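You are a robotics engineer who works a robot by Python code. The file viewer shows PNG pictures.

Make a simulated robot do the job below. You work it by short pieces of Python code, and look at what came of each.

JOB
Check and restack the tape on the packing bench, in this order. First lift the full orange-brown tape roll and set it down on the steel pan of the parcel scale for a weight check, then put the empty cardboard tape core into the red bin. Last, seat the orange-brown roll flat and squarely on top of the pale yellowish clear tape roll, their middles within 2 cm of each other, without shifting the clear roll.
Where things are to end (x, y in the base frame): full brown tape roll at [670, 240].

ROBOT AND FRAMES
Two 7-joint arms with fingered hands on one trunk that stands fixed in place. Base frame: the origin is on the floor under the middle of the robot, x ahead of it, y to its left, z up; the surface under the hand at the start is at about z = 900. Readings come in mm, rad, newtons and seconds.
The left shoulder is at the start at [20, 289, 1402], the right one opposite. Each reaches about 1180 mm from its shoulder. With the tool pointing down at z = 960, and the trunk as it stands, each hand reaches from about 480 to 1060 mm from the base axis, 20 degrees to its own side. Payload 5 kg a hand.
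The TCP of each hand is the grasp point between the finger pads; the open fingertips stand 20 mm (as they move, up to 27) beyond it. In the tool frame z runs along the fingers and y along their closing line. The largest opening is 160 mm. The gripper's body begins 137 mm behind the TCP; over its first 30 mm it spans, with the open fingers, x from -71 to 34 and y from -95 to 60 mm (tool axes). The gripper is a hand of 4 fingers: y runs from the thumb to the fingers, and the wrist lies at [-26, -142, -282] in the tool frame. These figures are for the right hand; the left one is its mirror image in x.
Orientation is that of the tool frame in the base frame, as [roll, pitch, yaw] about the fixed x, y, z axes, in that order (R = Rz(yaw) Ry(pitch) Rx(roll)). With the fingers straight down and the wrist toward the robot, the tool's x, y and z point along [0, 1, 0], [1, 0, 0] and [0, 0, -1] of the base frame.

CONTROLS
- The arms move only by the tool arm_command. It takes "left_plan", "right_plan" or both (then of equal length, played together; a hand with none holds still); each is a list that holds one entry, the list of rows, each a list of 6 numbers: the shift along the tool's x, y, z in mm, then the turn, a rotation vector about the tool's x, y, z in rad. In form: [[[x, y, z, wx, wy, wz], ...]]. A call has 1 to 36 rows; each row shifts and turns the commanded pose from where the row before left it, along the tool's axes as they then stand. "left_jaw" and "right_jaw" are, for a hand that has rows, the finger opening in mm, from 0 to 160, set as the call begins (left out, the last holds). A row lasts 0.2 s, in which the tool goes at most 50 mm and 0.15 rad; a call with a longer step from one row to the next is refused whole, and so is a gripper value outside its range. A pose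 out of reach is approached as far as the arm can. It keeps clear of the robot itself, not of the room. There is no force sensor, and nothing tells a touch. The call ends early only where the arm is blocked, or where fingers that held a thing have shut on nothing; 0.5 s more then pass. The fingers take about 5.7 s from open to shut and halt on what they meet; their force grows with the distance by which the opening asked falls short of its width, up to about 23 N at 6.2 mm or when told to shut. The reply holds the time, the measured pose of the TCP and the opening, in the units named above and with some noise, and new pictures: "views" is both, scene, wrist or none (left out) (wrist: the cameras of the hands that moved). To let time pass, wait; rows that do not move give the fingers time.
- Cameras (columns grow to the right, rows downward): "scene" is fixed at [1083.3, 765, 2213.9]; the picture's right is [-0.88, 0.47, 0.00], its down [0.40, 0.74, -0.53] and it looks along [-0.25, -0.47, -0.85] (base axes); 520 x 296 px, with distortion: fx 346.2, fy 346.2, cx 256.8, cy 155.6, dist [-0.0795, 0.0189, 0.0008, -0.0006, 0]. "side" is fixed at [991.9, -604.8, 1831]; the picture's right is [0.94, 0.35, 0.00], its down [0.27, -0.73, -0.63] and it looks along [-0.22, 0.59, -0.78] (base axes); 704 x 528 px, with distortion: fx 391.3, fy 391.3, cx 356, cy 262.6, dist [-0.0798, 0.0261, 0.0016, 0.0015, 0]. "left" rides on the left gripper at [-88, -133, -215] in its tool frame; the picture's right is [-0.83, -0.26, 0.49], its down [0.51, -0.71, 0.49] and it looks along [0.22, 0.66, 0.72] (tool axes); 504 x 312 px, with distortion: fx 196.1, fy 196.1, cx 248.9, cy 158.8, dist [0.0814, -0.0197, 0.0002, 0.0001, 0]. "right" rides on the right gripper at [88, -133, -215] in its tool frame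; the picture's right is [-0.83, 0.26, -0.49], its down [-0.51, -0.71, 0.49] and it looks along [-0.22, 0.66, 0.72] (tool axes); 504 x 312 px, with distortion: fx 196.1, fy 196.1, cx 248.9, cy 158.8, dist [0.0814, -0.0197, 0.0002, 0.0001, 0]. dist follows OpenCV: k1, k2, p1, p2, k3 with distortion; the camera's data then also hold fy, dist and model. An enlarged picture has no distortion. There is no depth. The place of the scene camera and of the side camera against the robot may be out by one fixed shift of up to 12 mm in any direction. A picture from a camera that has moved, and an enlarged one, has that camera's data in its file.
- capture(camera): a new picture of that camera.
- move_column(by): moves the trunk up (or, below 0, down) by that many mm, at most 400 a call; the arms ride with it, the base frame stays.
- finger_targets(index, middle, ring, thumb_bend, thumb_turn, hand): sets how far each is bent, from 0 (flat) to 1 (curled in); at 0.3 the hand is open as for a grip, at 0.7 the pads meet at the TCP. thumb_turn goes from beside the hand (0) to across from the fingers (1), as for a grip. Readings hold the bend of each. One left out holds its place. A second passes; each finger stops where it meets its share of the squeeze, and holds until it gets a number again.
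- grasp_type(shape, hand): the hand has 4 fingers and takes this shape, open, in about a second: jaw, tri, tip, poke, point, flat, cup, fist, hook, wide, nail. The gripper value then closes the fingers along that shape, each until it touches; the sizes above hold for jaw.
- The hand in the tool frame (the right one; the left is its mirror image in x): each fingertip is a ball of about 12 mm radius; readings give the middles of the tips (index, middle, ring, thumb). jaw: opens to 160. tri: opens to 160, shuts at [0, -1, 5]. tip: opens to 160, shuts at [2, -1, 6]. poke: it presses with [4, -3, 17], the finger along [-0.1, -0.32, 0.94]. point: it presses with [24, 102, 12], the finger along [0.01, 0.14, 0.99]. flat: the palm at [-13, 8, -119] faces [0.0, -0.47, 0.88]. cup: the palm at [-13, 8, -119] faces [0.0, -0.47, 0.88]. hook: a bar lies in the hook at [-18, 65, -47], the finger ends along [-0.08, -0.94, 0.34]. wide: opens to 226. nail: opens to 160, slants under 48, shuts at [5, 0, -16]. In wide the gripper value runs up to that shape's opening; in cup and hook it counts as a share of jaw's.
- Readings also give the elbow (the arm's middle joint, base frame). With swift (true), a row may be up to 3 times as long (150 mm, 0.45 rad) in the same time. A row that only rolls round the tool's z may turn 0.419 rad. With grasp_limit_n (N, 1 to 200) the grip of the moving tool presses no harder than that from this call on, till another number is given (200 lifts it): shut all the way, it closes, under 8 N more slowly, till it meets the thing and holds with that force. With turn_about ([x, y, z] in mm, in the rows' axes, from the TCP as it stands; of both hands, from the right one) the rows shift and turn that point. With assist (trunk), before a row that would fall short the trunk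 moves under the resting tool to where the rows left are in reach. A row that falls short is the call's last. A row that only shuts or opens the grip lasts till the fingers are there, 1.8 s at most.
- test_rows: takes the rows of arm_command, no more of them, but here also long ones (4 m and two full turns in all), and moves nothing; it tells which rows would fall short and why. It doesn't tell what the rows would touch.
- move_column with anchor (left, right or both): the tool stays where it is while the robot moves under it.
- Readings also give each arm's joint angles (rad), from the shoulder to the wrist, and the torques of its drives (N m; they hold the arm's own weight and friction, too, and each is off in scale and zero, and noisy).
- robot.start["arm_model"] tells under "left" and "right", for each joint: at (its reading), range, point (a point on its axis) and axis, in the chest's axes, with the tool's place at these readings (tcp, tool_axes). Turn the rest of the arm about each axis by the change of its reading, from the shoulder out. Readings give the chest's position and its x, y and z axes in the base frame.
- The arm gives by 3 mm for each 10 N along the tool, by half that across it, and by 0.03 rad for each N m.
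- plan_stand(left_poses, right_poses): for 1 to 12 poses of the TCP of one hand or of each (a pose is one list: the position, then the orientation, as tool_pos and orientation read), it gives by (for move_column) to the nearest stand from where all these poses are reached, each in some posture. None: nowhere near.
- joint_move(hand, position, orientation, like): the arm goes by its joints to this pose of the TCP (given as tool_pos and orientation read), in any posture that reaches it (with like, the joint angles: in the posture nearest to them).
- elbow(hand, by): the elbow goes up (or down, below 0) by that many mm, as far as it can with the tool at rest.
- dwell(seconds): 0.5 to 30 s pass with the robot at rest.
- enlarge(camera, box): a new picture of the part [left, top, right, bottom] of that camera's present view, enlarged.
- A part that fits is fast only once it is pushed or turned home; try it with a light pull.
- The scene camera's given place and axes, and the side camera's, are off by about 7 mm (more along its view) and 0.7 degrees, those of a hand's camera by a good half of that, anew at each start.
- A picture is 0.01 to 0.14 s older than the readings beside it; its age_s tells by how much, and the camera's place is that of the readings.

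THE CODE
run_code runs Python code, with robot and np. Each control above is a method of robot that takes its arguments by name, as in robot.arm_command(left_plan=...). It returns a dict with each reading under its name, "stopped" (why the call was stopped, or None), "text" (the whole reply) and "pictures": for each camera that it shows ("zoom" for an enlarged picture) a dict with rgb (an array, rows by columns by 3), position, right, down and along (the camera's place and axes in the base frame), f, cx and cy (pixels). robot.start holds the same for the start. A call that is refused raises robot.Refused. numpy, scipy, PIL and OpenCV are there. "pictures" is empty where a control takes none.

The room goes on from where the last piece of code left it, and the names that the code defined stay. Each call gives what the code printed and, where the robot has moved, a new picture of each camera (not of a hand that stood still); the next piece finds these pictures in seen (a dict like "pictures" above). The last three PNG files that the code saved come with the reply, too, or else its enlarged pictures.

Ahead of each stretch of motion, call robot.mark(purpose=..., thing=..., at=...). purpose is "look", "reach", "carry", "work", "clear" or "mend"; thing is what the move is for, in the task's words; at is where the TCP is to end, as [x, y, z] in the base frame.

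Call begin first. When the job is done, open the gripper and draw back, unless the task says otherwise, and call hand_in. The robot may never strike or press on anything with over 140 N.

Request:
begin()

```text
The code runs in /workdir/runs/start0.
time: 0.0
left_tool_pos: [561.5, 318.9, 1242.5]
left_orientation: [-3.14, 0.002, 1.571]
left_finger_gap: 159.7
left_shape: jaw
left_bend: [0.3, 0.3, 0.3, 0.3, 0.97]
left_fingertips: [[-10.9, 91.1, 5.2], [18.9, 91.5, 5.6], [48.1, 92.9, 0.1], [0.2, -93.1, 3.5]]
left_joint angles: [2.967, 0.103, -0.094, 2.306, -0.049, -0.007, -0.091]
left_joint torques: [30.55, -4.34, 3.06, -16.22, 0.54, 2.56, 0.69]
left_elbow: [132.6, 339.3, 1834.7]
right_tool_pos: [634.9, -89.5, 1215.4]
right_orientation: [3.141, 0.0, 1.572]
right_finger_gap: 159.8
right_shape: jaw
right_bend: [0.3, 0.3, 0.3, 0.3, 0.97]
right_fingertips: [[11.1, 90.9, 5.0], [-19.4, 92.0, 5.7], [-48.0, 93.2, 0.1], [0.1, -93.2, 2.5]]
right_joint angles: [2.829, -0.396, 0.159, 2.058, 0.901, -0.112, -0.48]
right_joint torques: [28.16, 21.37, -7.0, -19.11, 0.69, 3.84, 0.06]
right_elbow: [180.2, -111.2, 1779.5]
trunk travel left (down, up): [-404.0, 286.0]
chest position: [8.0, 3.1, 1401.2]
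chest axes: [[1.0, 0.0, -0.0058], [0.0, 1.0, -0.0018], [0.0058, 0.0018, 1.0]]
at 0 s; pictures: scene, right, left, side
```

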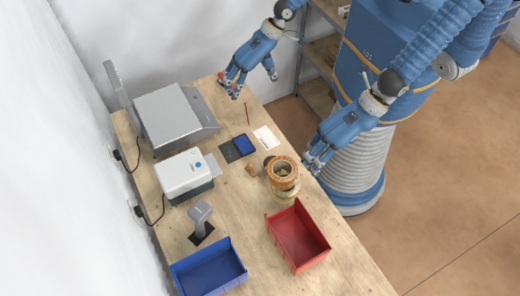

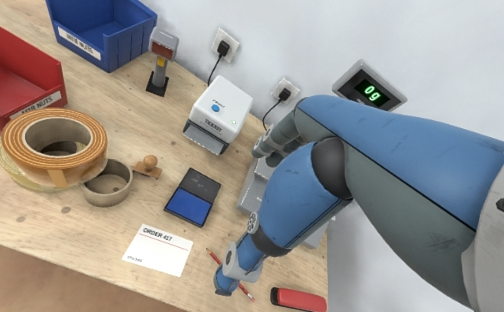

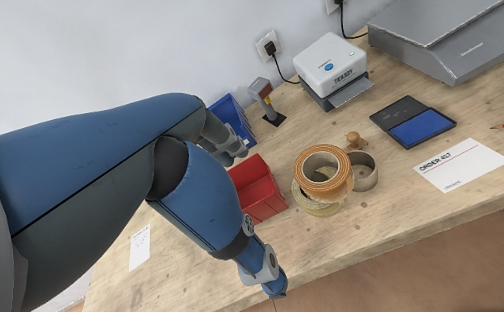

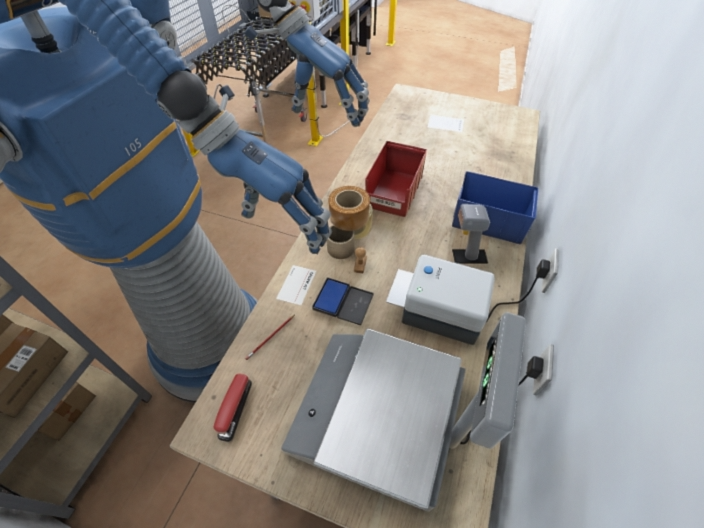

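```python
import numpy as np, cv2
from PIL import Image
print(robot.start.keys())
for k,v in robot.start['pictures'].items():
    print(k,{a:b for a,b in v.items() if a!='rgb'})
print(robot.start['arm_model'])
Z={}
Z['side']=robot.enlarge(camera='side',box=[305,170,405,280])['pictures']['zoom']
Z['scene']=robot.enlarge(camera='scene',box=[240,140,320,215])['pictures']['zoom']
Z['left']=robot.enlarge(camera='left',box=[280,125,390,230])['pictures']['zoom']
for k,v in Z.items():
    print(k,v['rgb'].shape,{a:b for a,b in v.items() if a!='rgb'})
```

```text
dict_keys(['stopped', 'text', 'time', 'left_tool_pos', 'left_orientation', 'left_finger_gap', 'left_shape', 'left_bend', 'left_fingertips', 'left_joint angles', 'left_joint torques', 'left_elbow', 'right_tool_pos', 'right_orientation', 'right_finger_gap', 'right_shape', 'right_bend', 'right_fingertips', 'right_joint angles', 'right_joint torques', 'right_elbow', 'trunk travel left (down, up)', 'chest position', 'chest axes', 'pictures', 'arm_model'])
scene {'position': array([1083.3,  765. , 2213.9]), 'right': array([-0.8813,  0.4726,  0.    ]), 'down': array([ 0.3994,  0.7449, -0.5344]), 'along': array([-0.2526, -0.471 , -0.8452]), 'f': 346.2, 'cx': 256.8, 'cy': 155.6, 'fy': 346.2, 'dist': array([-0.0795,  0.0189,  0.0008, -0.0006,  0.    ]), 'model': 'radial', 'age_s': 0.104}
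right {'position': array([ 501.4,   -2.1, 1432.1]), 'right': array([ 0.2595, -0.8337,  0.4875]), 'down': array([-0.7092, -0.5072, -0.4897]), 'along': array([ 0.6555, -0.2186, -0.7229]), 'f': 196.1, 'cx': 248.9, 'cy': 158.8, 'fy': 196.1, 'dist': array([ 0.0814, -0.0197,  0.0002,  0.0001,  0.    ]), 'model': 'radial', 'age_s': 0.034}
left {'position': array([ 428.6,  230.9, 1457.7]), 'right': array([-0.2594, -0.8348, -0.4855]), 'down': array([-0.7092,  0.5058, -0.4909]), 'along': array([ 0.6554,  0.2171, -0.7233]), 'f': 196.1, 'cx': 248.9, 'cy': 158.8, 'fy': 196.1, 'dist': array([ 0.0814, -0.0197,  0.0002,  0.0001,  0.    ]), 'model': 'radial', 'age_s': 0.024}
side {'position': array([ 991.9, -604.8, 1831. ]), 'right': array([0.9375, 0.348 , 0.    ]), 'down': array([ 0.2704, -0.7284, -0.6295]), 'along': array([-0.2191,  0.5902, -0.777 ]), 'f': 391.3, 'cx': 356.0, 'cy': 262.6, 'fy': 391.3, 'dist': array([-0.0798,  0.0261,  0.0016,  0.0015,  0.    ]), 'model': 'radial', 'age_s': 0.103}
{'left': {'at': [2.96741, 0.10228, -0.0946, 2.30575, -0.04887, -0.00646, -0.09058], 'range': [[-1.15192, 2.96706], [-0.40143, 2.56563], [-2.56563, 2.56563], [0.03491, 2.51327], [-2.86234, 2.86234], [-2.00713, 2.00713], [-3.00197, 3.00197]], 'point': [[11.9, 205.7, 1.4], [11.9, 286.6, 1.5], [34.2, 300.0, 133.1], [120.4, 334.7, 434.1], [228.7, 339.9, 351.0], [401.4, 340.6, 129.7], [434.9, 340.7, 86.2]], 'axis': [[0.0, -1.0, -0.0018], [-0.9859, -0.0003, 0.1676], [-0.1667, -0.1004, -0.9809], [-0.1101, 0.9905, -0.0827], [-0.6152, -0.0026, 0.7884], [0.0718, -0.996, 0.0528], [-0.6101, -0.002, 0.7923]], 'slides': [False, False, False, False, False, False, False], 'tcp': [546.7, 314.9, -150.8], 'tool_axes': [[-0.0001, 1.0, 0.0025], [0.9999, 0.0001, 0.0104], [0.0104, 0.0025, -0.9999]]}, 'right': {'at':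 [2.82918, -0.39619, 0.15952, 2.05774, 0.90111, -0.11188, -0.48014], 'range': [[-1.15192, 2.96706], [-0.40143, 2.56563], [-2.56563, 2.56563], [0.03491, 2.51327], [-2.86234, 2.86234], [-2.00713, 2.00713], [-3.00197, 3.00197]], 'point': [[11.9, -210.7, 0.6], [11.9, -291.6, 0.5], [49.3, -240.0, 118.6], [168.4, -114.6, 381.7], [282.4, -107.0, 306.9], [474.7, -121.0, 103.0], [508.3, -120.8, 59.4]], 'axis': [[0.0, -1.0, -0.0018], [0.9533, 0.0005, -0.3019], [0.2785, 0.3844, 0.8802], [-0.2665, 0.9114, -0.3137], [0.6852, -0.0498, -0.7267], [-0.366, -0.8861, -0.2844], [0.6107, 0.002, -0.7919]], 'slides': [False, False, False, False, False, False, False], 'tcp': [620.3, -93.8, -177.3], 'tool_axes': [[0.0003, 1.0, 0.0027], [0.9999, -0.0003, 0.0111], [0.0111, 0.0027, -0.9999]]}}
side (525, 704, 3) {'position': array([ 991.9, -604.8, 1831. ]), 'right': array([0.9375, 0.348 , 0.    ]), 'down': array([ 0.2704, -0.7284, -0.6295]), 'along': array([-0.2191,  0.5902, -0.777 ]), 'f': 1853.8, 'cx': 357.1, 'cy': 442.1, 'age_s': 0.103}
scene (295, 520, 3) {'position': array([1083.3,  765. , 2213.9]), 'right': array([-0.8813,  0.4726,  0.    ]), 'down': array([ 0.3994,  0.7449, -0.5344]), 'along': array([-0.2526, -0.471 , -0.8452]), 'f': 1355.7, 'cx': 168.6, 'cy': 61.4, 'age_s': 0.104}
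left (313, 504, 3) {'position': array([ 428.6,  230.9, 1457.7]), 'right': array([-0.2594, -0.8348, -0.4855]), 'down': array([-0.7092,  0.5058, -0.4909]), 'along': array([ 0.6554,  0.2171, -0.7233]), 'f': 589.6, 'cx': 0.9, 'cy': 101.1, 'age_s': 0.024}
at 0 s; pictures: 002_zoom.png, 003_zoom.png, 004_zoom.png
```

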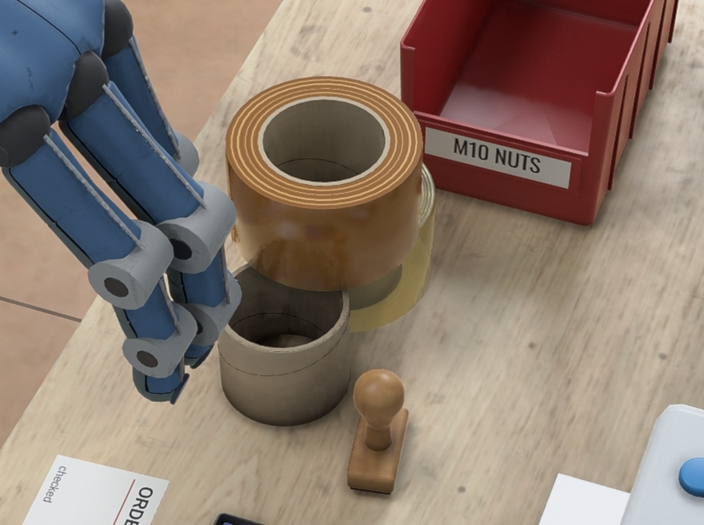

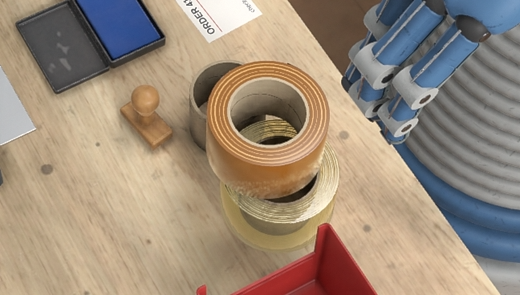

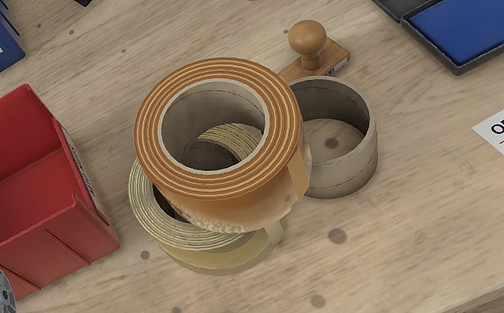

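```python
Z['side2']=robot.enlarge(camera='side',box=[310,175,400,265])['pictures']['zoom']
Z['left2']=robot.enlarge(camera='left',box=[280,138,385,222])['pictures']['zoom']
Z['right2']=robot.enlarge(camera='right',box=[0,100,150,210])['pictures']['zoom']
Z['scene2']=robot.enlarge(camera='scene',box=[255,150,310,205])['pictures']['zoom']
def save(v,name,s=2):
    Image.fromarray(cv2.resize(v['rgb'],None,fx=s,fy=s,interpolation=cv2.INTER_CUBIC)).save(name)
for k in ['left2','right2','scene2']:
    save(Z[k],k+'.png')
    v=Z[k];print(k,v['rgb'].shape,{a:b for a,b in v.items() if a!='rgb'})
```

```text
left2 (313, 504, 3) {'position': array([ 428.6,  230.9, 1457.7]), 'right': array([-0.2594, -0.8348, -0.4855]), 'down': array([-0.7092,  0.5058, -0.4909]), 'along': array([ 0.6554,  0.2171, -0.7233]), 'f': 735.9, 'cx': -52.9, 'cy': 77.7, 'age_s': 0.024}
right2 (313, 504, 3) {'position': array([ 501.4,   -2.1, 1432.1]), 'right': array([ 0.2595, -0.8337,  0.4875]), 'down': array([-0.7092, -0.5072, -0.4897]), 'along': array([ 0.6555, -0.2186, -0.7229]), 'f': 570.7, 'cx': 719.9, 'cy': 166.9, 'age_s': 0.034}
scene2 (295, 520, 3) {'position': array([1083.3,  765. , 2213.9]), 'right': array([-0.8813,  0.4726,  0.    ]), 'down': array([ 0.3994,  0.7449, -0.5344]), 'along': array([-0.2526, -0.471 , -0.8452]), 'f': 1850.9, 'cx': 122.0, 'cy': 30.1, 'age_s': 0.104}
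at 0 s; pictures: left2.png, right2.png, scene2.png
```

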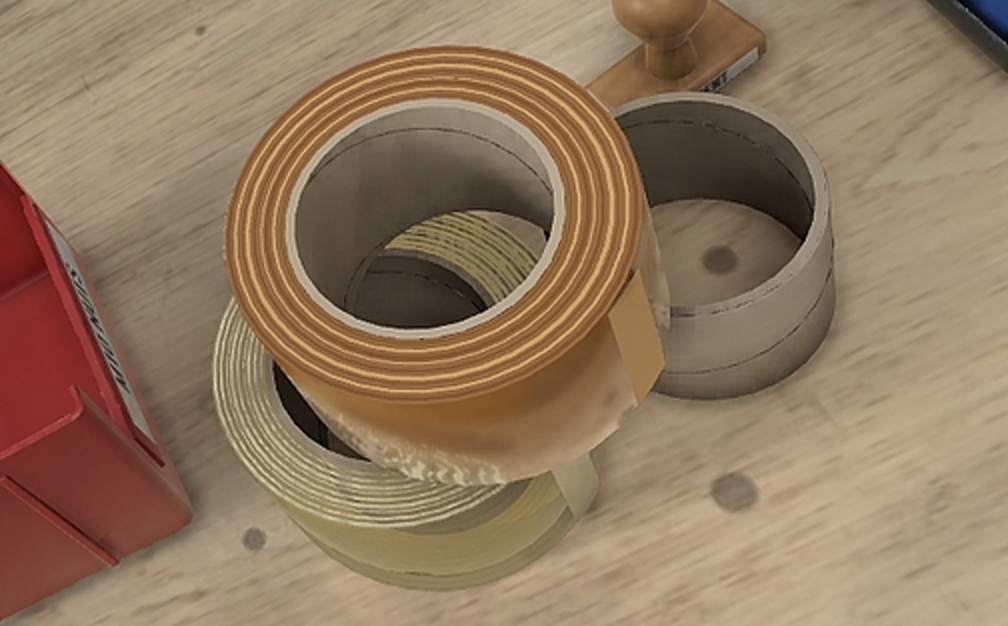

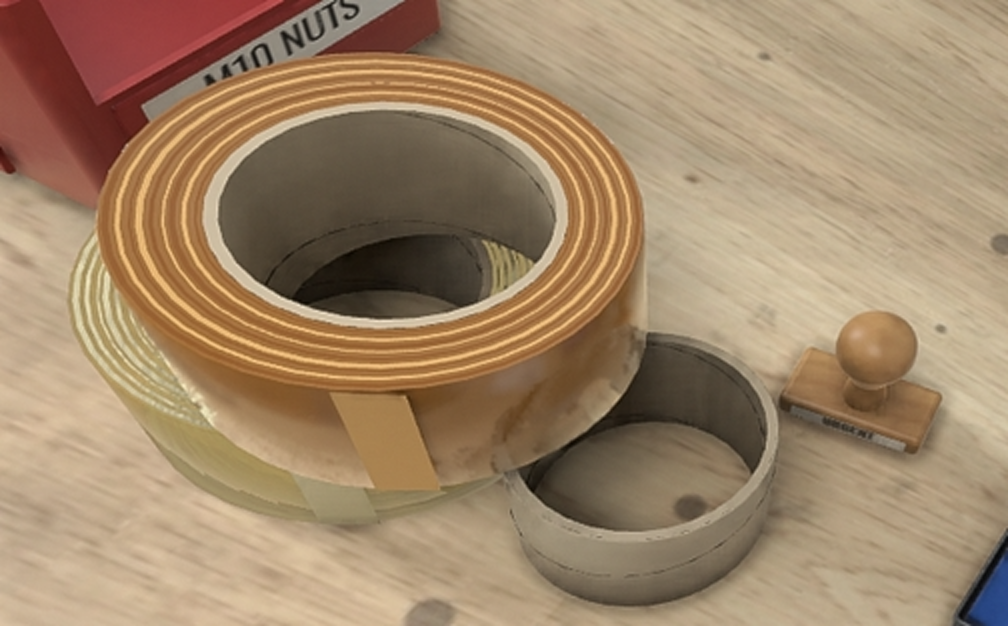

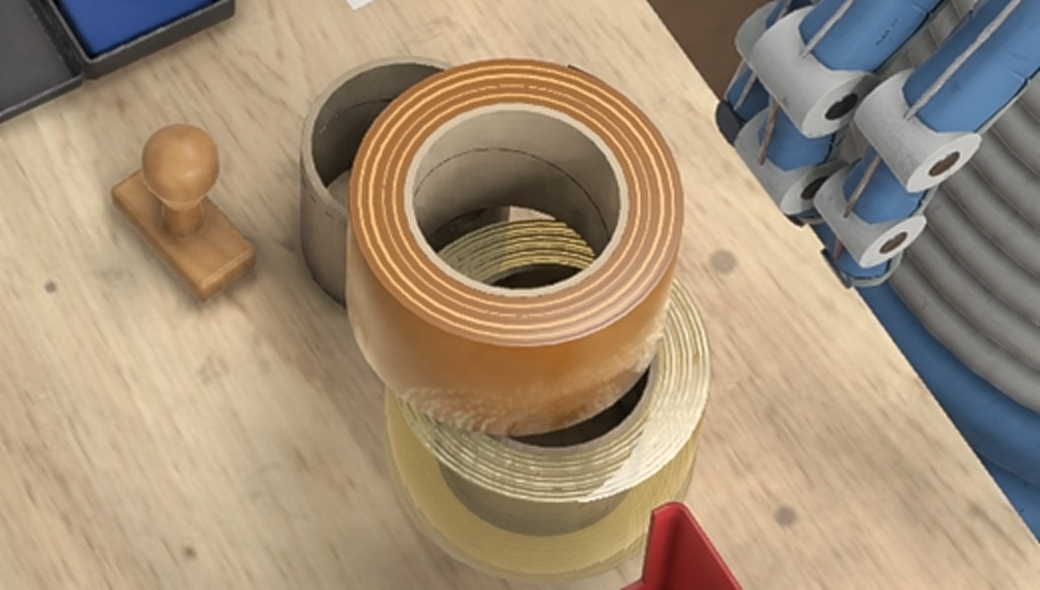

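```python
from scipy.optimize import least_squares
from scipy.spatial.transform import Rotation as Rot
def proj(v,P):
    P=np.atleast_2d(np.array(P,float))-v['position']
    x=P@v['right'];y=P@v['down'];z=P@v['along']
    x=x/z;y=y/z
    if 'dist' in v and v['dist'] is not None:
        k1,k2,p1,p2,k3=v['dist'];r2=x*x+y*y
        s=1+k1*r2+k2*r2**2+k3*r2**3
        x,y=x*s+2*p1*x*y+p2*(r2+2*x*x), y*s+p1*(r2+2*y*y)+2*p2*x*y
    return np.c_[v['cx']+v['f']*x, v['cy']+v.get('fy',v['f'])*y]
def ray(v,uv):
    u,w=uv
    if 'dist' in v and v['dist'] is not None:
        K=np.array([[v['f'],0,v['cx']],[0,v.get('fy',v['f']),v['cy']],[0,0,1]])
        x,y=cv2.undistortPoints(np.array([[[u,w]]],float),K,np.array(v['dist']))[0,0]
    else:
        x=(u-v['cx'])/v['f'];y=(w-v['cy'])/v['f']
    d=x*v['right']+y*v['down']+v['along']
    return np.array(v['position']),d/np.linalg.norm(d)
def onz(v,uv,z):
    o,d=ray(v,uv);return o+d*(z-o[2])/d[2]
def tri(obs):
    A=np.zeros((3,3));b=np.zeros(3)
    for v,uv in obs:
        o,d=ray(v,uv);M=np.eye(3)-np.outer(d,d);A+=M;b+=M@o
    p=np.linalg.solve(A,b)
    res=[]
    for v,uv in obs:
        o,d=ray(v,uv);res.append(np.round((np.eye(3)-np.outer(d,d))@(o-p),1))
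    return np.round(p,1),res
def circ(c,r,n=180):
    t=np.linspace(0,2*np.pi,n);return np.c_[c[0]+r*np.cos(t),c[1]+r*np.sin(t),np.full(n,c[2])]
def h(p,s=2): return (np.array(p,float)+0.5)/s-0.5
def fitcirc(obs,x0,fixz=None):
    def f(x):
        z=x[2] if fixz is None else fixz
        out=[]
        for v,pts in obs:
            for p in pts:
                q=onz(v,p,z);out.append(np.hypot(q[0]-x[0],q[1]-x[1])-x[3])
        return np.array(out)
    r=least_squares(f,x0);x=r.x.copy()
    if fixz is not None:x[2]=fixz
    return np.round(x,1),np.round(np.sqrt(np.mean(r.fun**2)),2)
save(Z['side2'],'side2.png')
bt={'left2':h([(226,240),(445,45),(642,215),(410,402),(290,108),(590,92),(580,335),(275,355)]),
'right2':h([(97,215),(370,52),(644,215),(390,390),(190,92),(560,107),(585,325),(190,340)]),
'scene2':h([(349,200),(515,58),(683,200),(520,346),(400,97),(635,102),(635,305),(400,303)])}
for k in bt:
    for z in (990,1000,1010,1020,1030,1040):
        print(k,fitcirc([(Z[k],bt[k])],[670,200,z,60],z))
print(fitcirc([(Z[k],bt[k]) for k in bt],[670,200,1000,60]))
print(fitcirc([(Z[k],bt[k]) for k in ['left2','right2']],[670,200,1000,60]))
# table knots
print(tri([(Z['left2'],h((719,260))),(Z['right2'],h((690,508)))]))
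print(tri([(Z['left2'],h((735,492))),(Z['right2'],h((431,614))),(Z['scene2'],h((722,262)))]))
print(tri([(Z['left2'],h((254,539))),(Z['scene2'],h((786,516)))]))
```

```text
left2 (array([702. , 199.9, 990. ,  69.3]), np.float64(0.47))
left2 (array([ 696.2,  200.6, 1000. ,   67.8]), np.float64(0.46))
left2 (array([ 690.3,  201.2, 1010. ,   66.3]), np.float64(0.45))
left2 (array([ 684.5,  201.9, 1020. ,   64.9]), np.float64(0.44))
left2 (array([ 678.6,  202.5, 1030. ,   63.4]), np.float64(0.43))
left2 (array([ 672.8,  203.2, 1040. ,   61.9]), np.float64(0.42))
right2 (array([697.8, 235.1, 990. ,  69.5]), np.float64(1.23))
right2 (array([ 693.4,  229.7, 1000. ,   67.9]), np.float64(1.2))
right2 (array([ 688.9,  224.3, 1010. ,   66.3]), np.float64(1.18))
right2 (array([ 684.5,  219. , 1020. ,   64.7]), np.float64(1.15))
right2 (array([ 680. ,  213.6, 1030. ,   63.2]), np.float64(1.12))
right2 (array([ 675.6,  208.2, 1040. ,   61.6]), np.float64(1.09))
scene2 (array([655.4, 186.9, 990. ,  63.7]), np.float64(0.51))
scene2 (array([ 658.9,  191.7, 1000. ,   63.2]), np.float64(0.51))
scene2 (array([ 662.4,  196.4, 1010. ,   62.7]), np.float64(0.5))
scene2 (array([ 665.9,  201.1, 1020. ,   62.1]), np.float64(0.5))
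scene2 (array([ 669.4,  205.8, 1030. ,   61.6]), np.float64(0.49))
scene2 (array([ 672.9,  210.5, 1040. ,   61.1]), np.float64(0.49))
(array([ 673.8,  207.3, 1039.9,   61.6]), np.float64(2.5))
(array([ 670.6,  204.1, 1046.9,   60.7]), np.float64(1.6))
(array([677.1, 116.1, 905.7]), [array([-1.6, -0.4, -0.6]), array([1.6, 0.4, 0.6])])
(array([590.3, 177. , 902.7]), [array([  9. , -17.3,   5. ]), array([ 16.2, -14.8,  -1.4]), array([-25.2,  32.2,  -3.7])])
(array([631.3, 320.5, 952.4]), [array([  8.9, -14.3,   1.6]), array([-8.9, 14.3, -1.6])])
at 0 s; pictures: side2.png
```

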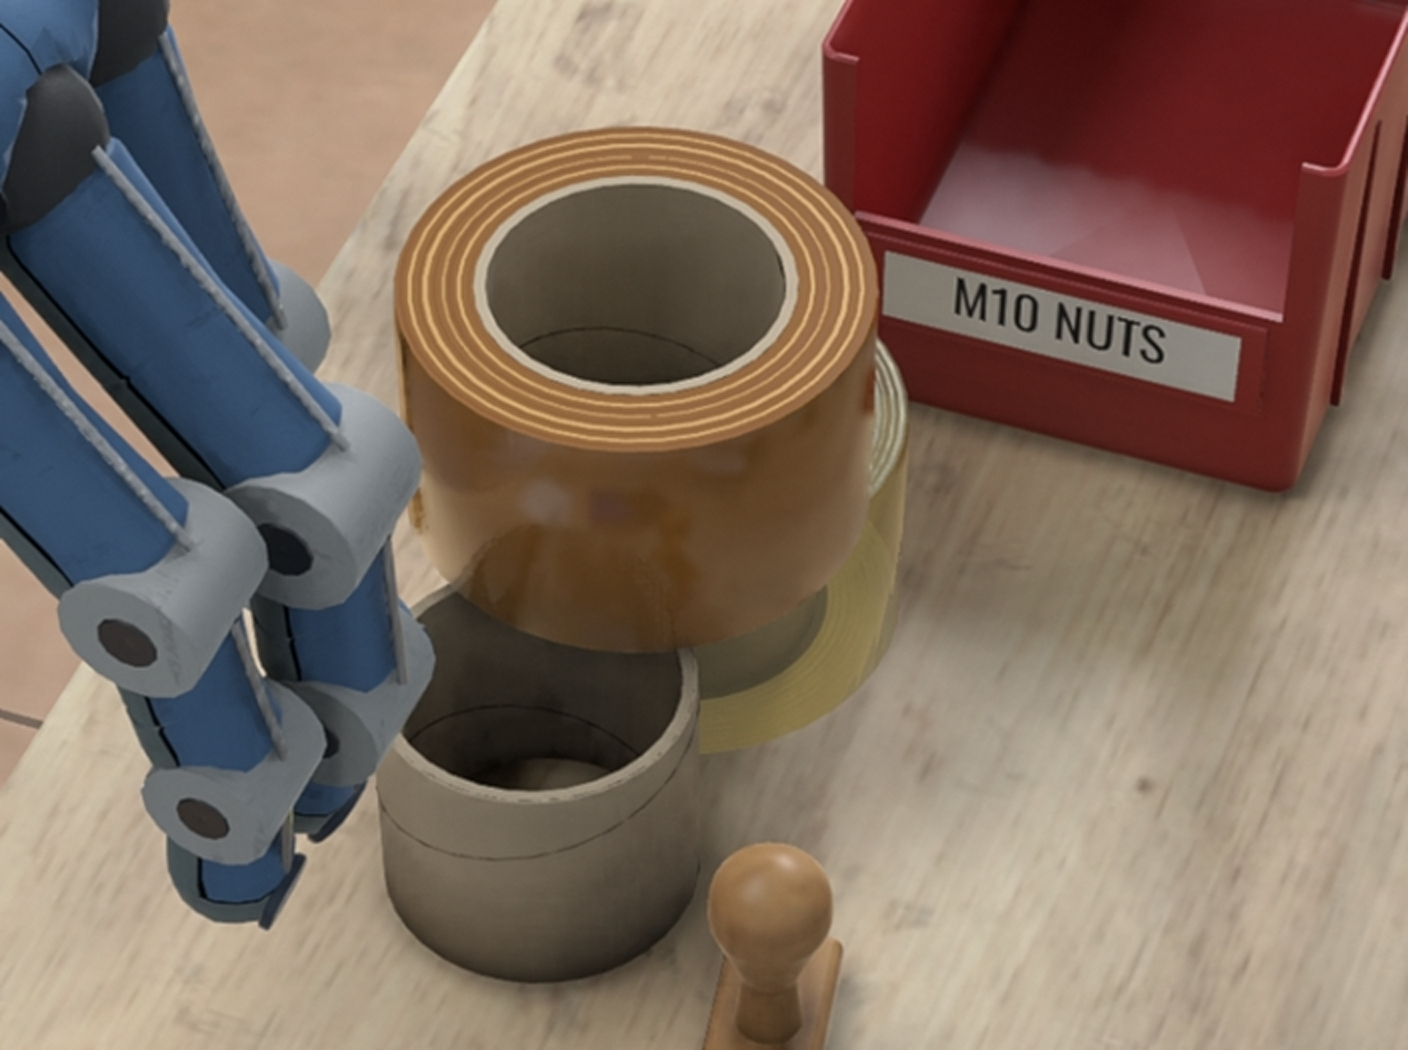

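```python
bt['side2']=h([(395,285),(640,126),(878,285),(635,451),(470,170),(800,168),(810,400),(465,402)])
print('brown',fitcirc([(Z[k],bt[k]) for k in bt],[670,200,1000,60]))
for k in bt: print(k,fitcirc([(Z[k],bt[k])],[670,200,1044,60],1044))
ct={'left2':h([(690,92),(770,112),(831,200),(790,278),(720,312),(672,317),(620,107)]),
'right2':h([(650,332),(730,358),(778,432),(745,505),(640,543),(560,524),(512,478)]),
'scene2':h([(301,150),(330,87),(410,57),(320,198)]),
'side2':h([(698,685),(660,765),(530,803),(430,777),(412,607)])}
print('core',fitcirc([(Z[k],ct[k]) for k in ct],[670,130,970,40]))
for k in ct: print(k,fitcirc([(Z[k],ct[k])],[670,130,972,40],972))
cl={'left2':h([(232,297),(212,370),(245,462),(320,513),(400,528),(480,512)]),
'right2':h([(95,230),(68,295),(95,365),(150,405),(200,425)]),
'scene2':h([(675,277),(710,360),(680,445),(560,503),(460,476),(405,415)]),
'side2':h([(878,338),(908,410),(872,495)])}
print('clear',fitcirc([(Z[k],cl[k]) for k in cl],[670,240,970,60]))
for k in cl: print(k,fitcirc([(Z[k],cl[k])],[670,240,972,60],972))
Z['sc_side']=robot.enlarge(camera='side',box=[270,300,540,520])['pictures']['zoom']
Z['sc_scene']=robot.enlarge(camera='scene',box=[95,55,230,165])['pictures']['zoom']
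Z['sc_left']=robot.enlarge(camera='left',box=[360,0,504,95])['pictures']['zoom']
for k in ['sc_side','sc_scene','sc_left']: save(Z[k],k+'.png')
```

```text
brown (array([ 670.8,  208.6, 1046.7,   61.1]), np.float64(4.11))
left2 (array([ 670.4,  203.5, 1044. ,   61.3]), np.float64(0.41))
right2 (array([ 673.8,  206.1, 1044. ,   61. ]), np.float64(1.08))
scene2 (array([ 674.3,  212.4, 1044. ,   60.9]), np.float64(0.49))
side2 (array([ 665.3,  215.5, 1044. ,   62. ]), np.float64(0.26))
core (array([670.9, 132.8, 974.9,  41.9]), np.float64(3.73))
left2 (array([670. , 127.2, 972. ,  41.9]), np.float64(0.24))
right2 (array([673.9, 129.3, 972. ,  41.4]), np.float64(0.81))
scene2 (array([674.3, 139.2, 972. ,  42.1]), np.float64(0.3))
side2 (array([666.1, 138.2, 972. ,  42.6]), np.float64(0.56))
clear (array([671.7, 241.6, 969.1,  59. ]), np.float64(2.85))
left2 (array([671. , 232.1, 972. ,  63.3]), np.float64(0.59))
right2 (array([672.2, 239.8, 972. ,  58.8]), np.float64(0.12))
scene2 (array([673.4, 244. , 972. ,  60.5]), np.float64(0.34))
side2 (array([669.3, 248.2, 972. ,  57.9]), np.float64(0.0))
at 0 s; pictures: sc_side.png, sc_scene.png, sc_left.png
```

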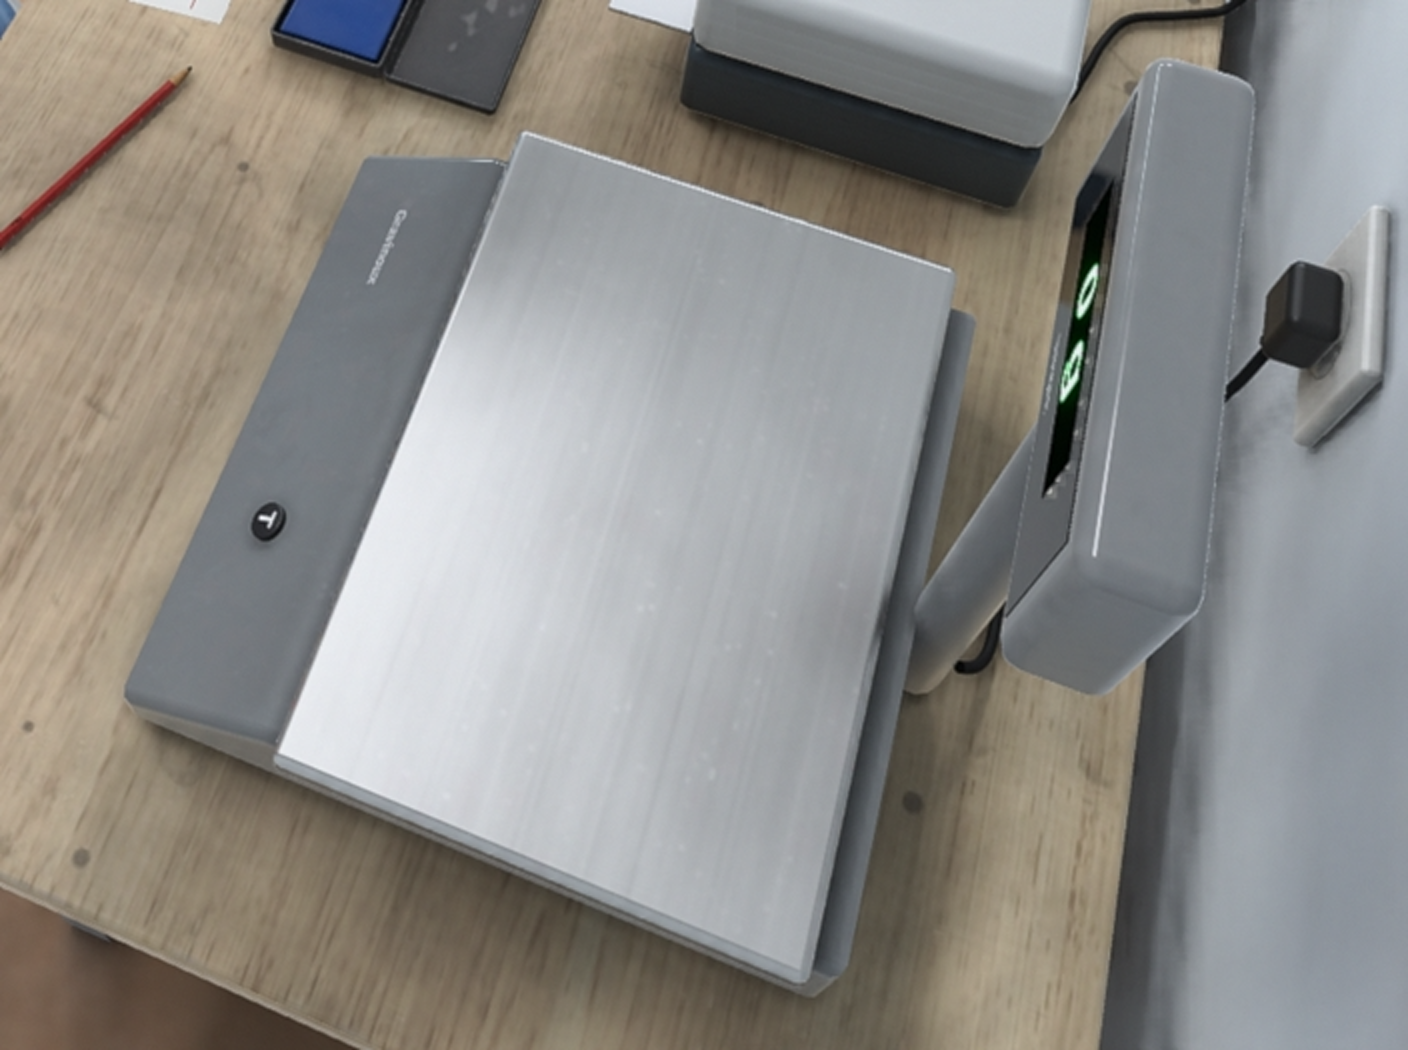

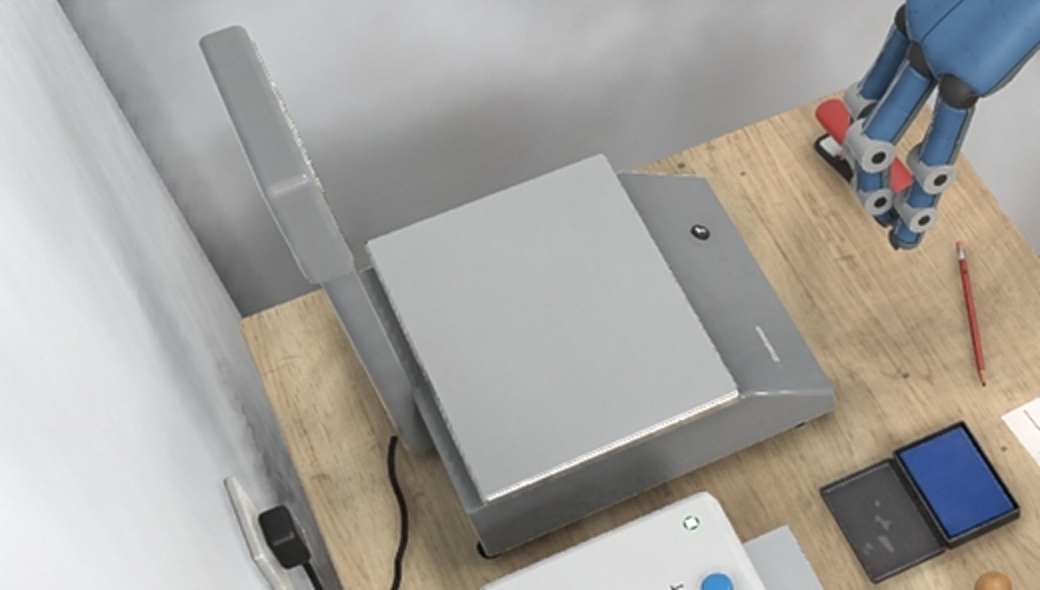

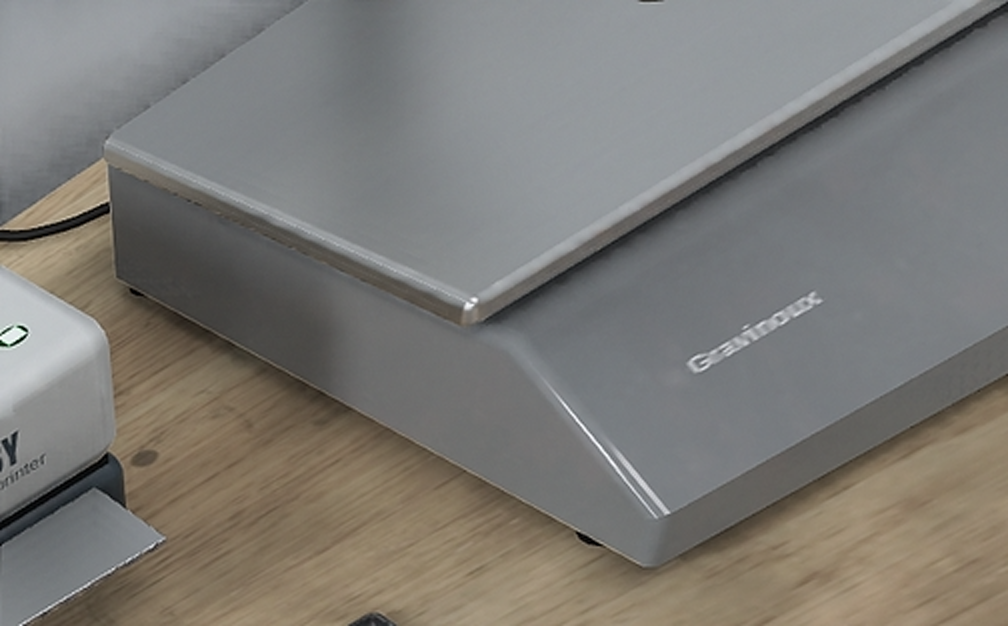

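```python
a,b,c=Z['sc_side'],Z['sc_scene'],Z['sc_left']
print('pan near-left',tri([(a,h((526,133))),(b,h((738,392))),(c,h((471,300)))]))
print('pan far-left',tri([(a,h((951,270))),(b,h((486,498))),(c,h((108,142)))]))
print('pan near-right',tri([(a,h((277,754))),(b,h((603,155)))]))
print('pan far-right',tri([(a,h((808,972))),(b,h((367,243)))]))
print('T',tri([(a,h((267,520))),(b,h((700,231)))]))
print('display top left',tri([(a,h((1205,68))),(b,h((290,188)))]))
print('display top right',tri([(a,h((1150,585))),(b,h((225,33)))]))
print('pencil tip',tri([(a,h((190,68))),(b,h((983,385)))]))
print('body corner',tri([(a,h((365,158))),(b,h((833,392))),(c,h((660,518)))]))
Z['b_side']=robot.enlarge(camera='side',box=[345,130,455,225])['pictures']['zoom']
Z['b_scene']=robot.enlarge(camera='scene',box=[250,190,345,280])['pictures']['zoom']
Z['b_left']=robot.enlarge(camera='left',box=[215,140,305,235])['pictures']['zoom']
for k in ['b_side','b_scene','b_left']: save(Z[k],k+'.png')
```

```text
pan near-left (array([ 858. , -160.2, 1003.3]), [array([-1.4,  1.4,  1. ]), array([ 3.7,  5. , -4.5]), array([-2.2, -6.4,  3.5])])
pan far-left (array([1080.1, -159.6, 1002.6]), [array([-0.1,  1.9,  1. ]), array([ 2.5,  6.1, -4.6]), array([-2.4, -8. ,  3.5])])
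pan near-right (array([ 857.5, -471.7,  990.6]), [array([-3.7,  0.1,  0.6]), array([ 3.7, -0.1, -0.6])])
pan far-right (array([1085.1, -469.9,  990.5]), [array([-0.1,  0. , -0. ]), array([ 0.1, -0. ,  0. ])])
T (array([ 806.4, -375. ,  956.2]), [array([-4.6, -0. ,  1. ]), array([ 4.6,  0. , -1. ])])
display top left (array([1115. , -219.7, 1309.4]), [array([-0.6,  0.1, -0.1]), array([ 0.6, -0.1,  0.1])])
display top right (array([1116.6, -395.9, 1304.7]), [array([ 2.1, -0.3,  0.4]), array([-2.1,  0.3, -0.4])])
pencil tip (array([ 640.1, -132.9,  901.5]), [array([-4.9, -0.2,  1.8]), array([ 4.9,  0.2, -1.8])])
body corner (array([ 770.7, -170.5,  937.8]), [array([-4.1,  0.6,  1.3]), array([ 5.2,  5. , -4.9]), array([-1.2, -5.5,  3.6])])
at 0 s; pictures: b_side.png, b_scene.png, b_left.png
```

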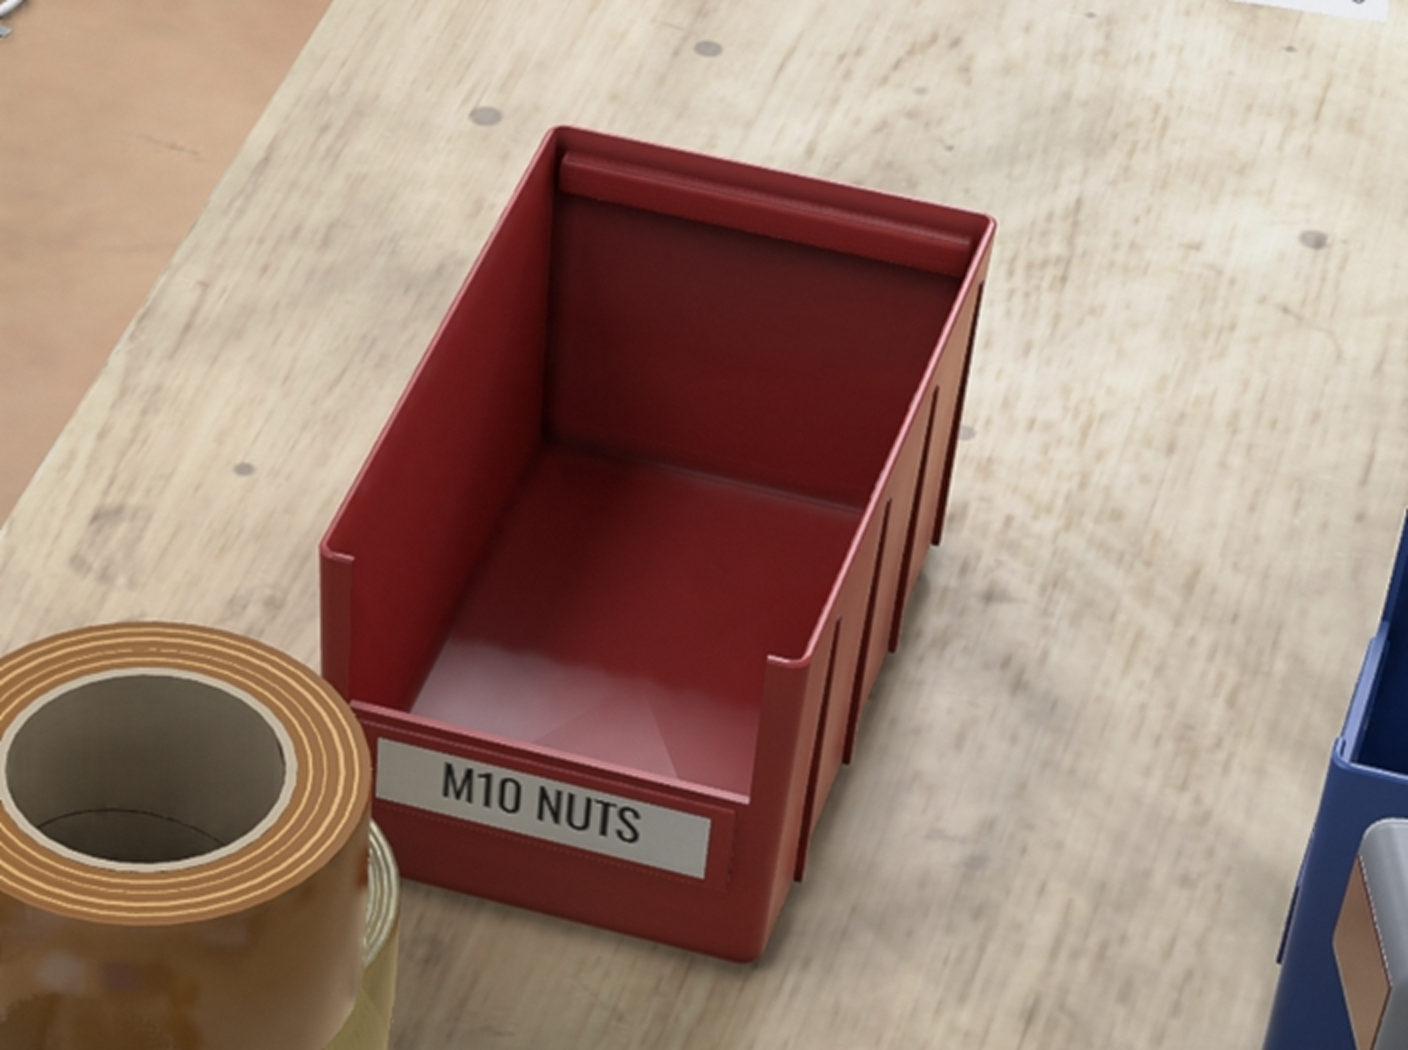

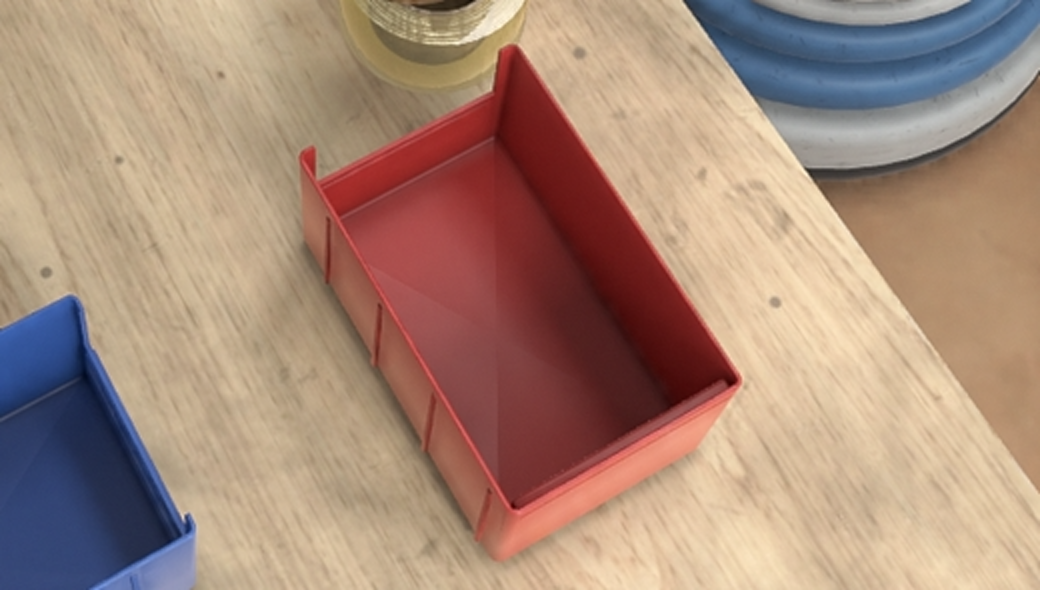

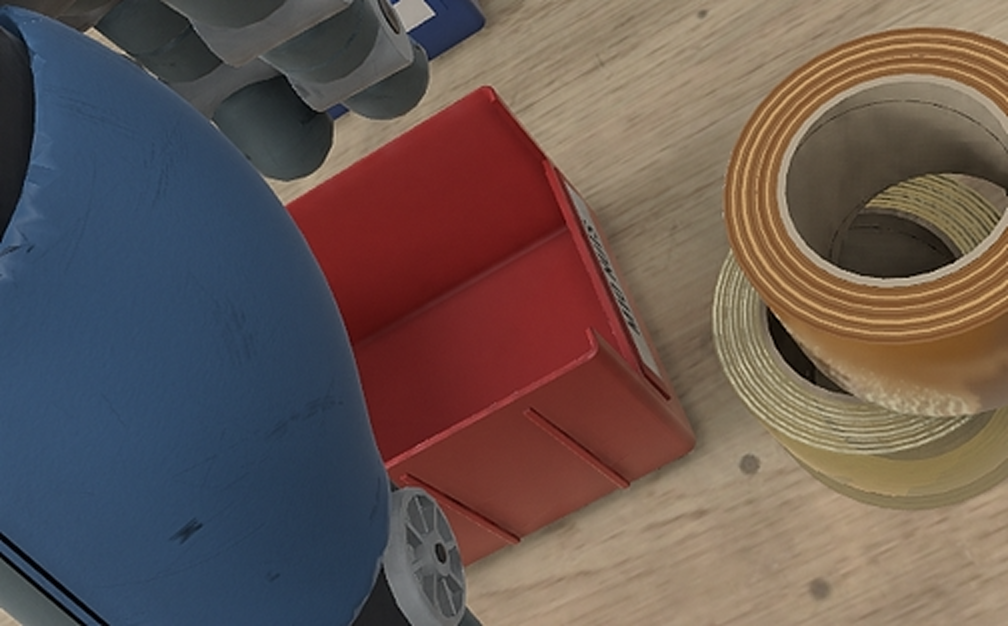

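```python
a,b,c=Z['b_side'],Z['b_scene'],Z['b_left']
print('bin near-right',tri([(a,h((325,550))),(b,h((515,46))),(c,h((596,352)))]))
print('bin far-right',tri([(a,h((806,660))),(b,h((302,155))),(c,h((489,88)))]))
print('bin near-left',tri([(a,h((556,127))),(b,h((741,383)))]))
print('bin far-left',tri([(a,h((994,218))),(b,h((515,512)))]))
print('bin bottom nr',onz(c,h((694,447)),900),'fr',onz(a,h((757,962)),900))
print('lip',tri([(a,h((750,800))),(b,h((318,182))),(c,h((545,160)))]))
S=robot.start['pictures']
print('stamp',tri([(Z['side2'],h((770,903))),(Z['scene2'],h((180,163))),(Z['right2'],h((876,350)))]))
print('printer button',tri([(S['side'],(428,269)),(S['scene'],(198,164.5)),(S['left'],(328,66.5)),(S['right'],(215,108))]))
print('scanner',tri([(S['side'],(474,213)),(S['scene'],(200,209))]))
print(robot.start['text'])
dn=[np.pi,0,np.pi/2]
for hand in ('left','right'):
    for P in ([672,206,1015],[960,-300,1045],[672,128,945],[725,470,950]):
        try:
            r=robot.plan_stand(**{hand+'_poses':[P+dn]});print(hand,P,r['text'])
        except Exception as e: print(e)
```

```text
bin near-right (array([ 677.3,  335.2, 1026.2]), [array([-2.7,  2. ,  3.4]), array([ 3. ,  2.9, -2.1]), array([-0.4, -4.9, -1.3])])
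bin far-right (array([ 822.2,  335.5, 1026.7]), [array([-1.4,  2.7,  3.4]), array([ 1.7,  3.7, -1.7]), array([-0.3, -6.4, -1.7])])
bin near-left (array([ 676.6,  566.5, 1028.5]), [array([-3. , -0.1,  1. ]), array([ 3. ,  0.1, -1. ])])
bin far-left (array([ 821.3,  567.2, 1029.1]), [array([-1.6,  0. ,  0.3]), array([ 1.6, -0. , -0.3])])
bin bottom nr [681.85237305 333.80077115 900.        ] fr [816.76182078 347.49270556 900.        ]
lip (array([811.3, 335.2, 972.1]), [array([-1.3,  1.7,  2.2]), array([ 0.6,  4. , -1.5]), array([ 0.6, -5.7, -0.7])])
stamp (array([750.7,  92.9, 961.8]), [array([-4.1,  1.5,  2.4]), array([ 2.7,  3.1, -2.3]), array([ 1.5, -4.6, -0.1])])
printer button (array([ 953.3,   32.1, 1044.7]), [array([-3.1,  2.7,  2.4]), array([ 3.8,  5.9, -4.1]), array([-0.6, -5.6,  2. ]), array([-0.1, -3. , -0.3])])
scanner (array([1026.5,  238.4, 1086.7]), [array([-1.3,  0.1,  0. ]), array([ 1.3, -0.1, -0. ])])
time: 0.0
left_tool_pos: [561.5, 318.9, 1242.5]
left_orientation: [-3.14, 0.002, 1.571]
left_finger_gap: 159.7
left_shape: jaw
left_bend: [0.3, 0.3, 0.3, 0.3, 0.97]
left_fingertips: [[-10.9, 91.1, 5.2], [18.9, 91.5, 5.6], [48.1, 92.9, 0.1], [0.2, -93.1, 3.5]]
left_joint angles: [2.967, 0.103, -0.094, 2.306, -0.049, -0.007, -0.091]
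left_joint torques: [30.55, -4.34, 3.06, -16.22, 0.54, 2.56, 0.69]
left_elbow: [132.6, 339.3, 1834.7]
right_tool_pos: [634.9, -89.5, 1215.4]
right_orientation: [3.141, 0.0, 1.572]
right_finger_gap: 159.8
right_shape: jaw
right_bend: [0.3, 0.3, 0.3, 0.3, 0.97]
right_fingertips: [[11.1, 90.9, 5.0], [-19.4, 92.0, 5.7], [-48.0, 93.2, 0.1], [0.1, -93.2, 2.5]]
right_joint angles: [2.829, -0.396, 0.159, 2.058, 0.901, -0.112, -0.48]
right_joint torques: [28.16, 21.37, -7.0, -19.11, 0.69, 3.84, 0.06]
right_elbow: [180.2, -111.2, 1779.5]
trunk travel left (down, up): [-404.0, 286.0]
chest position: [8.0, 3.1, 1401.2]
chest axes: [[1.0, 0.0, -0.0058], [0.0, 1.0, -0.0018], [0.0058, 0.0018, 1.0]]
left [672, 206, 1015] by: 0.0
left [960, -300, 1045] by: None
left [672, 128, 945] by: 0.0
left [725, 470, 950] by: 0.0
right [672, 206, 1015] by: -100.0
right [960, -300, 1045] by: 0.0
right [672, 128, 945] by: 0.0
right [725, 470, 950] by: None
at 0 s; pictures: scene, side
```

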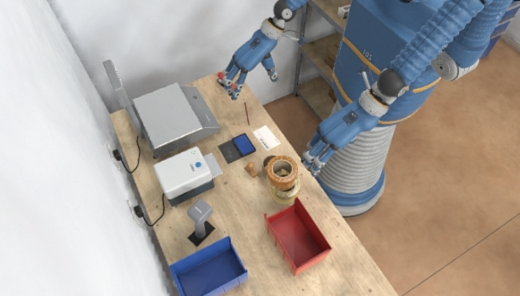

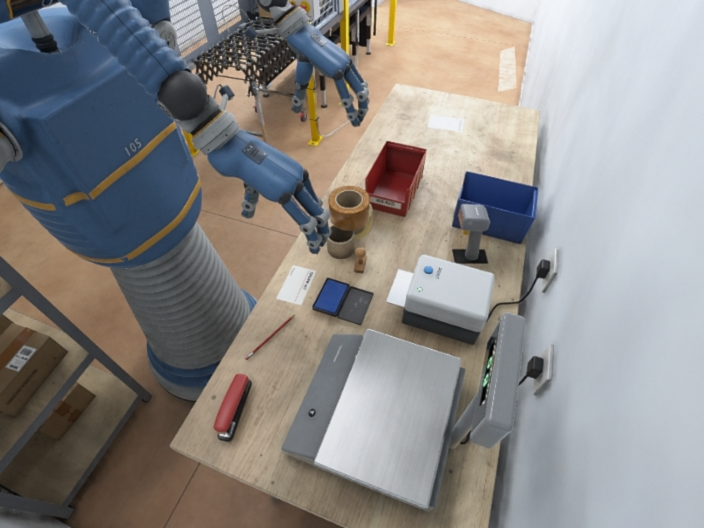

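```python
for k,pts in {'left2':[(719,260),(735,492),(254,539),(200,31)],'right2':[(690,508),(431,614),(692,178),(940,329),(1000,243)],'scene2':[(722,262),(786,516),(188,552),(51,287)],'side2':[(1144,785)],
 'b_side':[(485,116),(708,48),(1313,239),(244,469),(966,433)],'b_scene':[(579,53),(775,302),(46,272),(119,160),(221,74)],'b_left':[(749,464),(820,588),(702,14)],
 'sc_side':[(243,167),(28,726),(81,858),(912,802),(1129,88)],'sc_scene':[(906,375),(681,164),(357,402)],'sc_left':[(144,458)]}.items():
    for p in pts: print(k,p,np.round(onz(Z[k],h(p),900)[:2]))
Z['hand']=robot.enlarge(camera='side',box=[190,80,350,265])['pictures']['zoom']
Z['handl']=robot.enlarge(camera='side',box=[250,0,390,135])['pictures']['zoom']
save(Z['hand'],'hand.png');save(Z['handl'],'handl.png')
```

```text
left2 (719, 260) [678. 115.]
left2 (735, 492) [602. 159.]
left2 (254, 539) [663. 314.]
left2 (200, 31) [900. 232.]
right2 (690, 508) [681. 118.]
right2 (431, 614) [607. 163.]
right2 (692, 178) [819. 215.]
right2 (940, 329) [812.  83.]
right2 (1000, 243) [875.  86.]
scene2 (722, 262) [565. 210.]
scene2 (786, 516) [604. 318.]
scene2 (188, 552) [816. 221.]
scene2 (51, 287) [811.  91.]
side2 (1144, 785) [810. 222.]
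b_side (485, 116) [595. 753.]
b_side (708, 48) [661. 826.]
b_side (1313, 239) [905. 785.]
b_side (244, 469) [582. 521.]
b_side (966, 433) [813. 628.]
b_scene (579, 53) [604. 317.]
b_scene (775, 302) [589. 514.]
b_scene (46, 272) [972. 287.]
b_scene (119, 160) [900. 243.]
b_scene (221, 74) [816. 221.]
b_left (749, 464) [663. 314.]
b_left (820, 588) [603. 310.]
b_left (702, 14) [901. 231.]
sc_side (243, 167) [ 692. -181.]
sc_side (28, 726) [ 722. -488.]
sc_side (81, 858) [ 772. -528.]
sc_side (912, 802) [1124. -373.]
sc_side (1129, 88) [1169.   52.]
sc_scene (906, 375) [ 701. -176.]
sc_scene (681, 164) [ 782. -515.]
sc_scene (357, 402) [1150. -382.]
sc_left (144, 458) [ 983. -116.]
at 0 s; pictures: hand.png, handl.png
```

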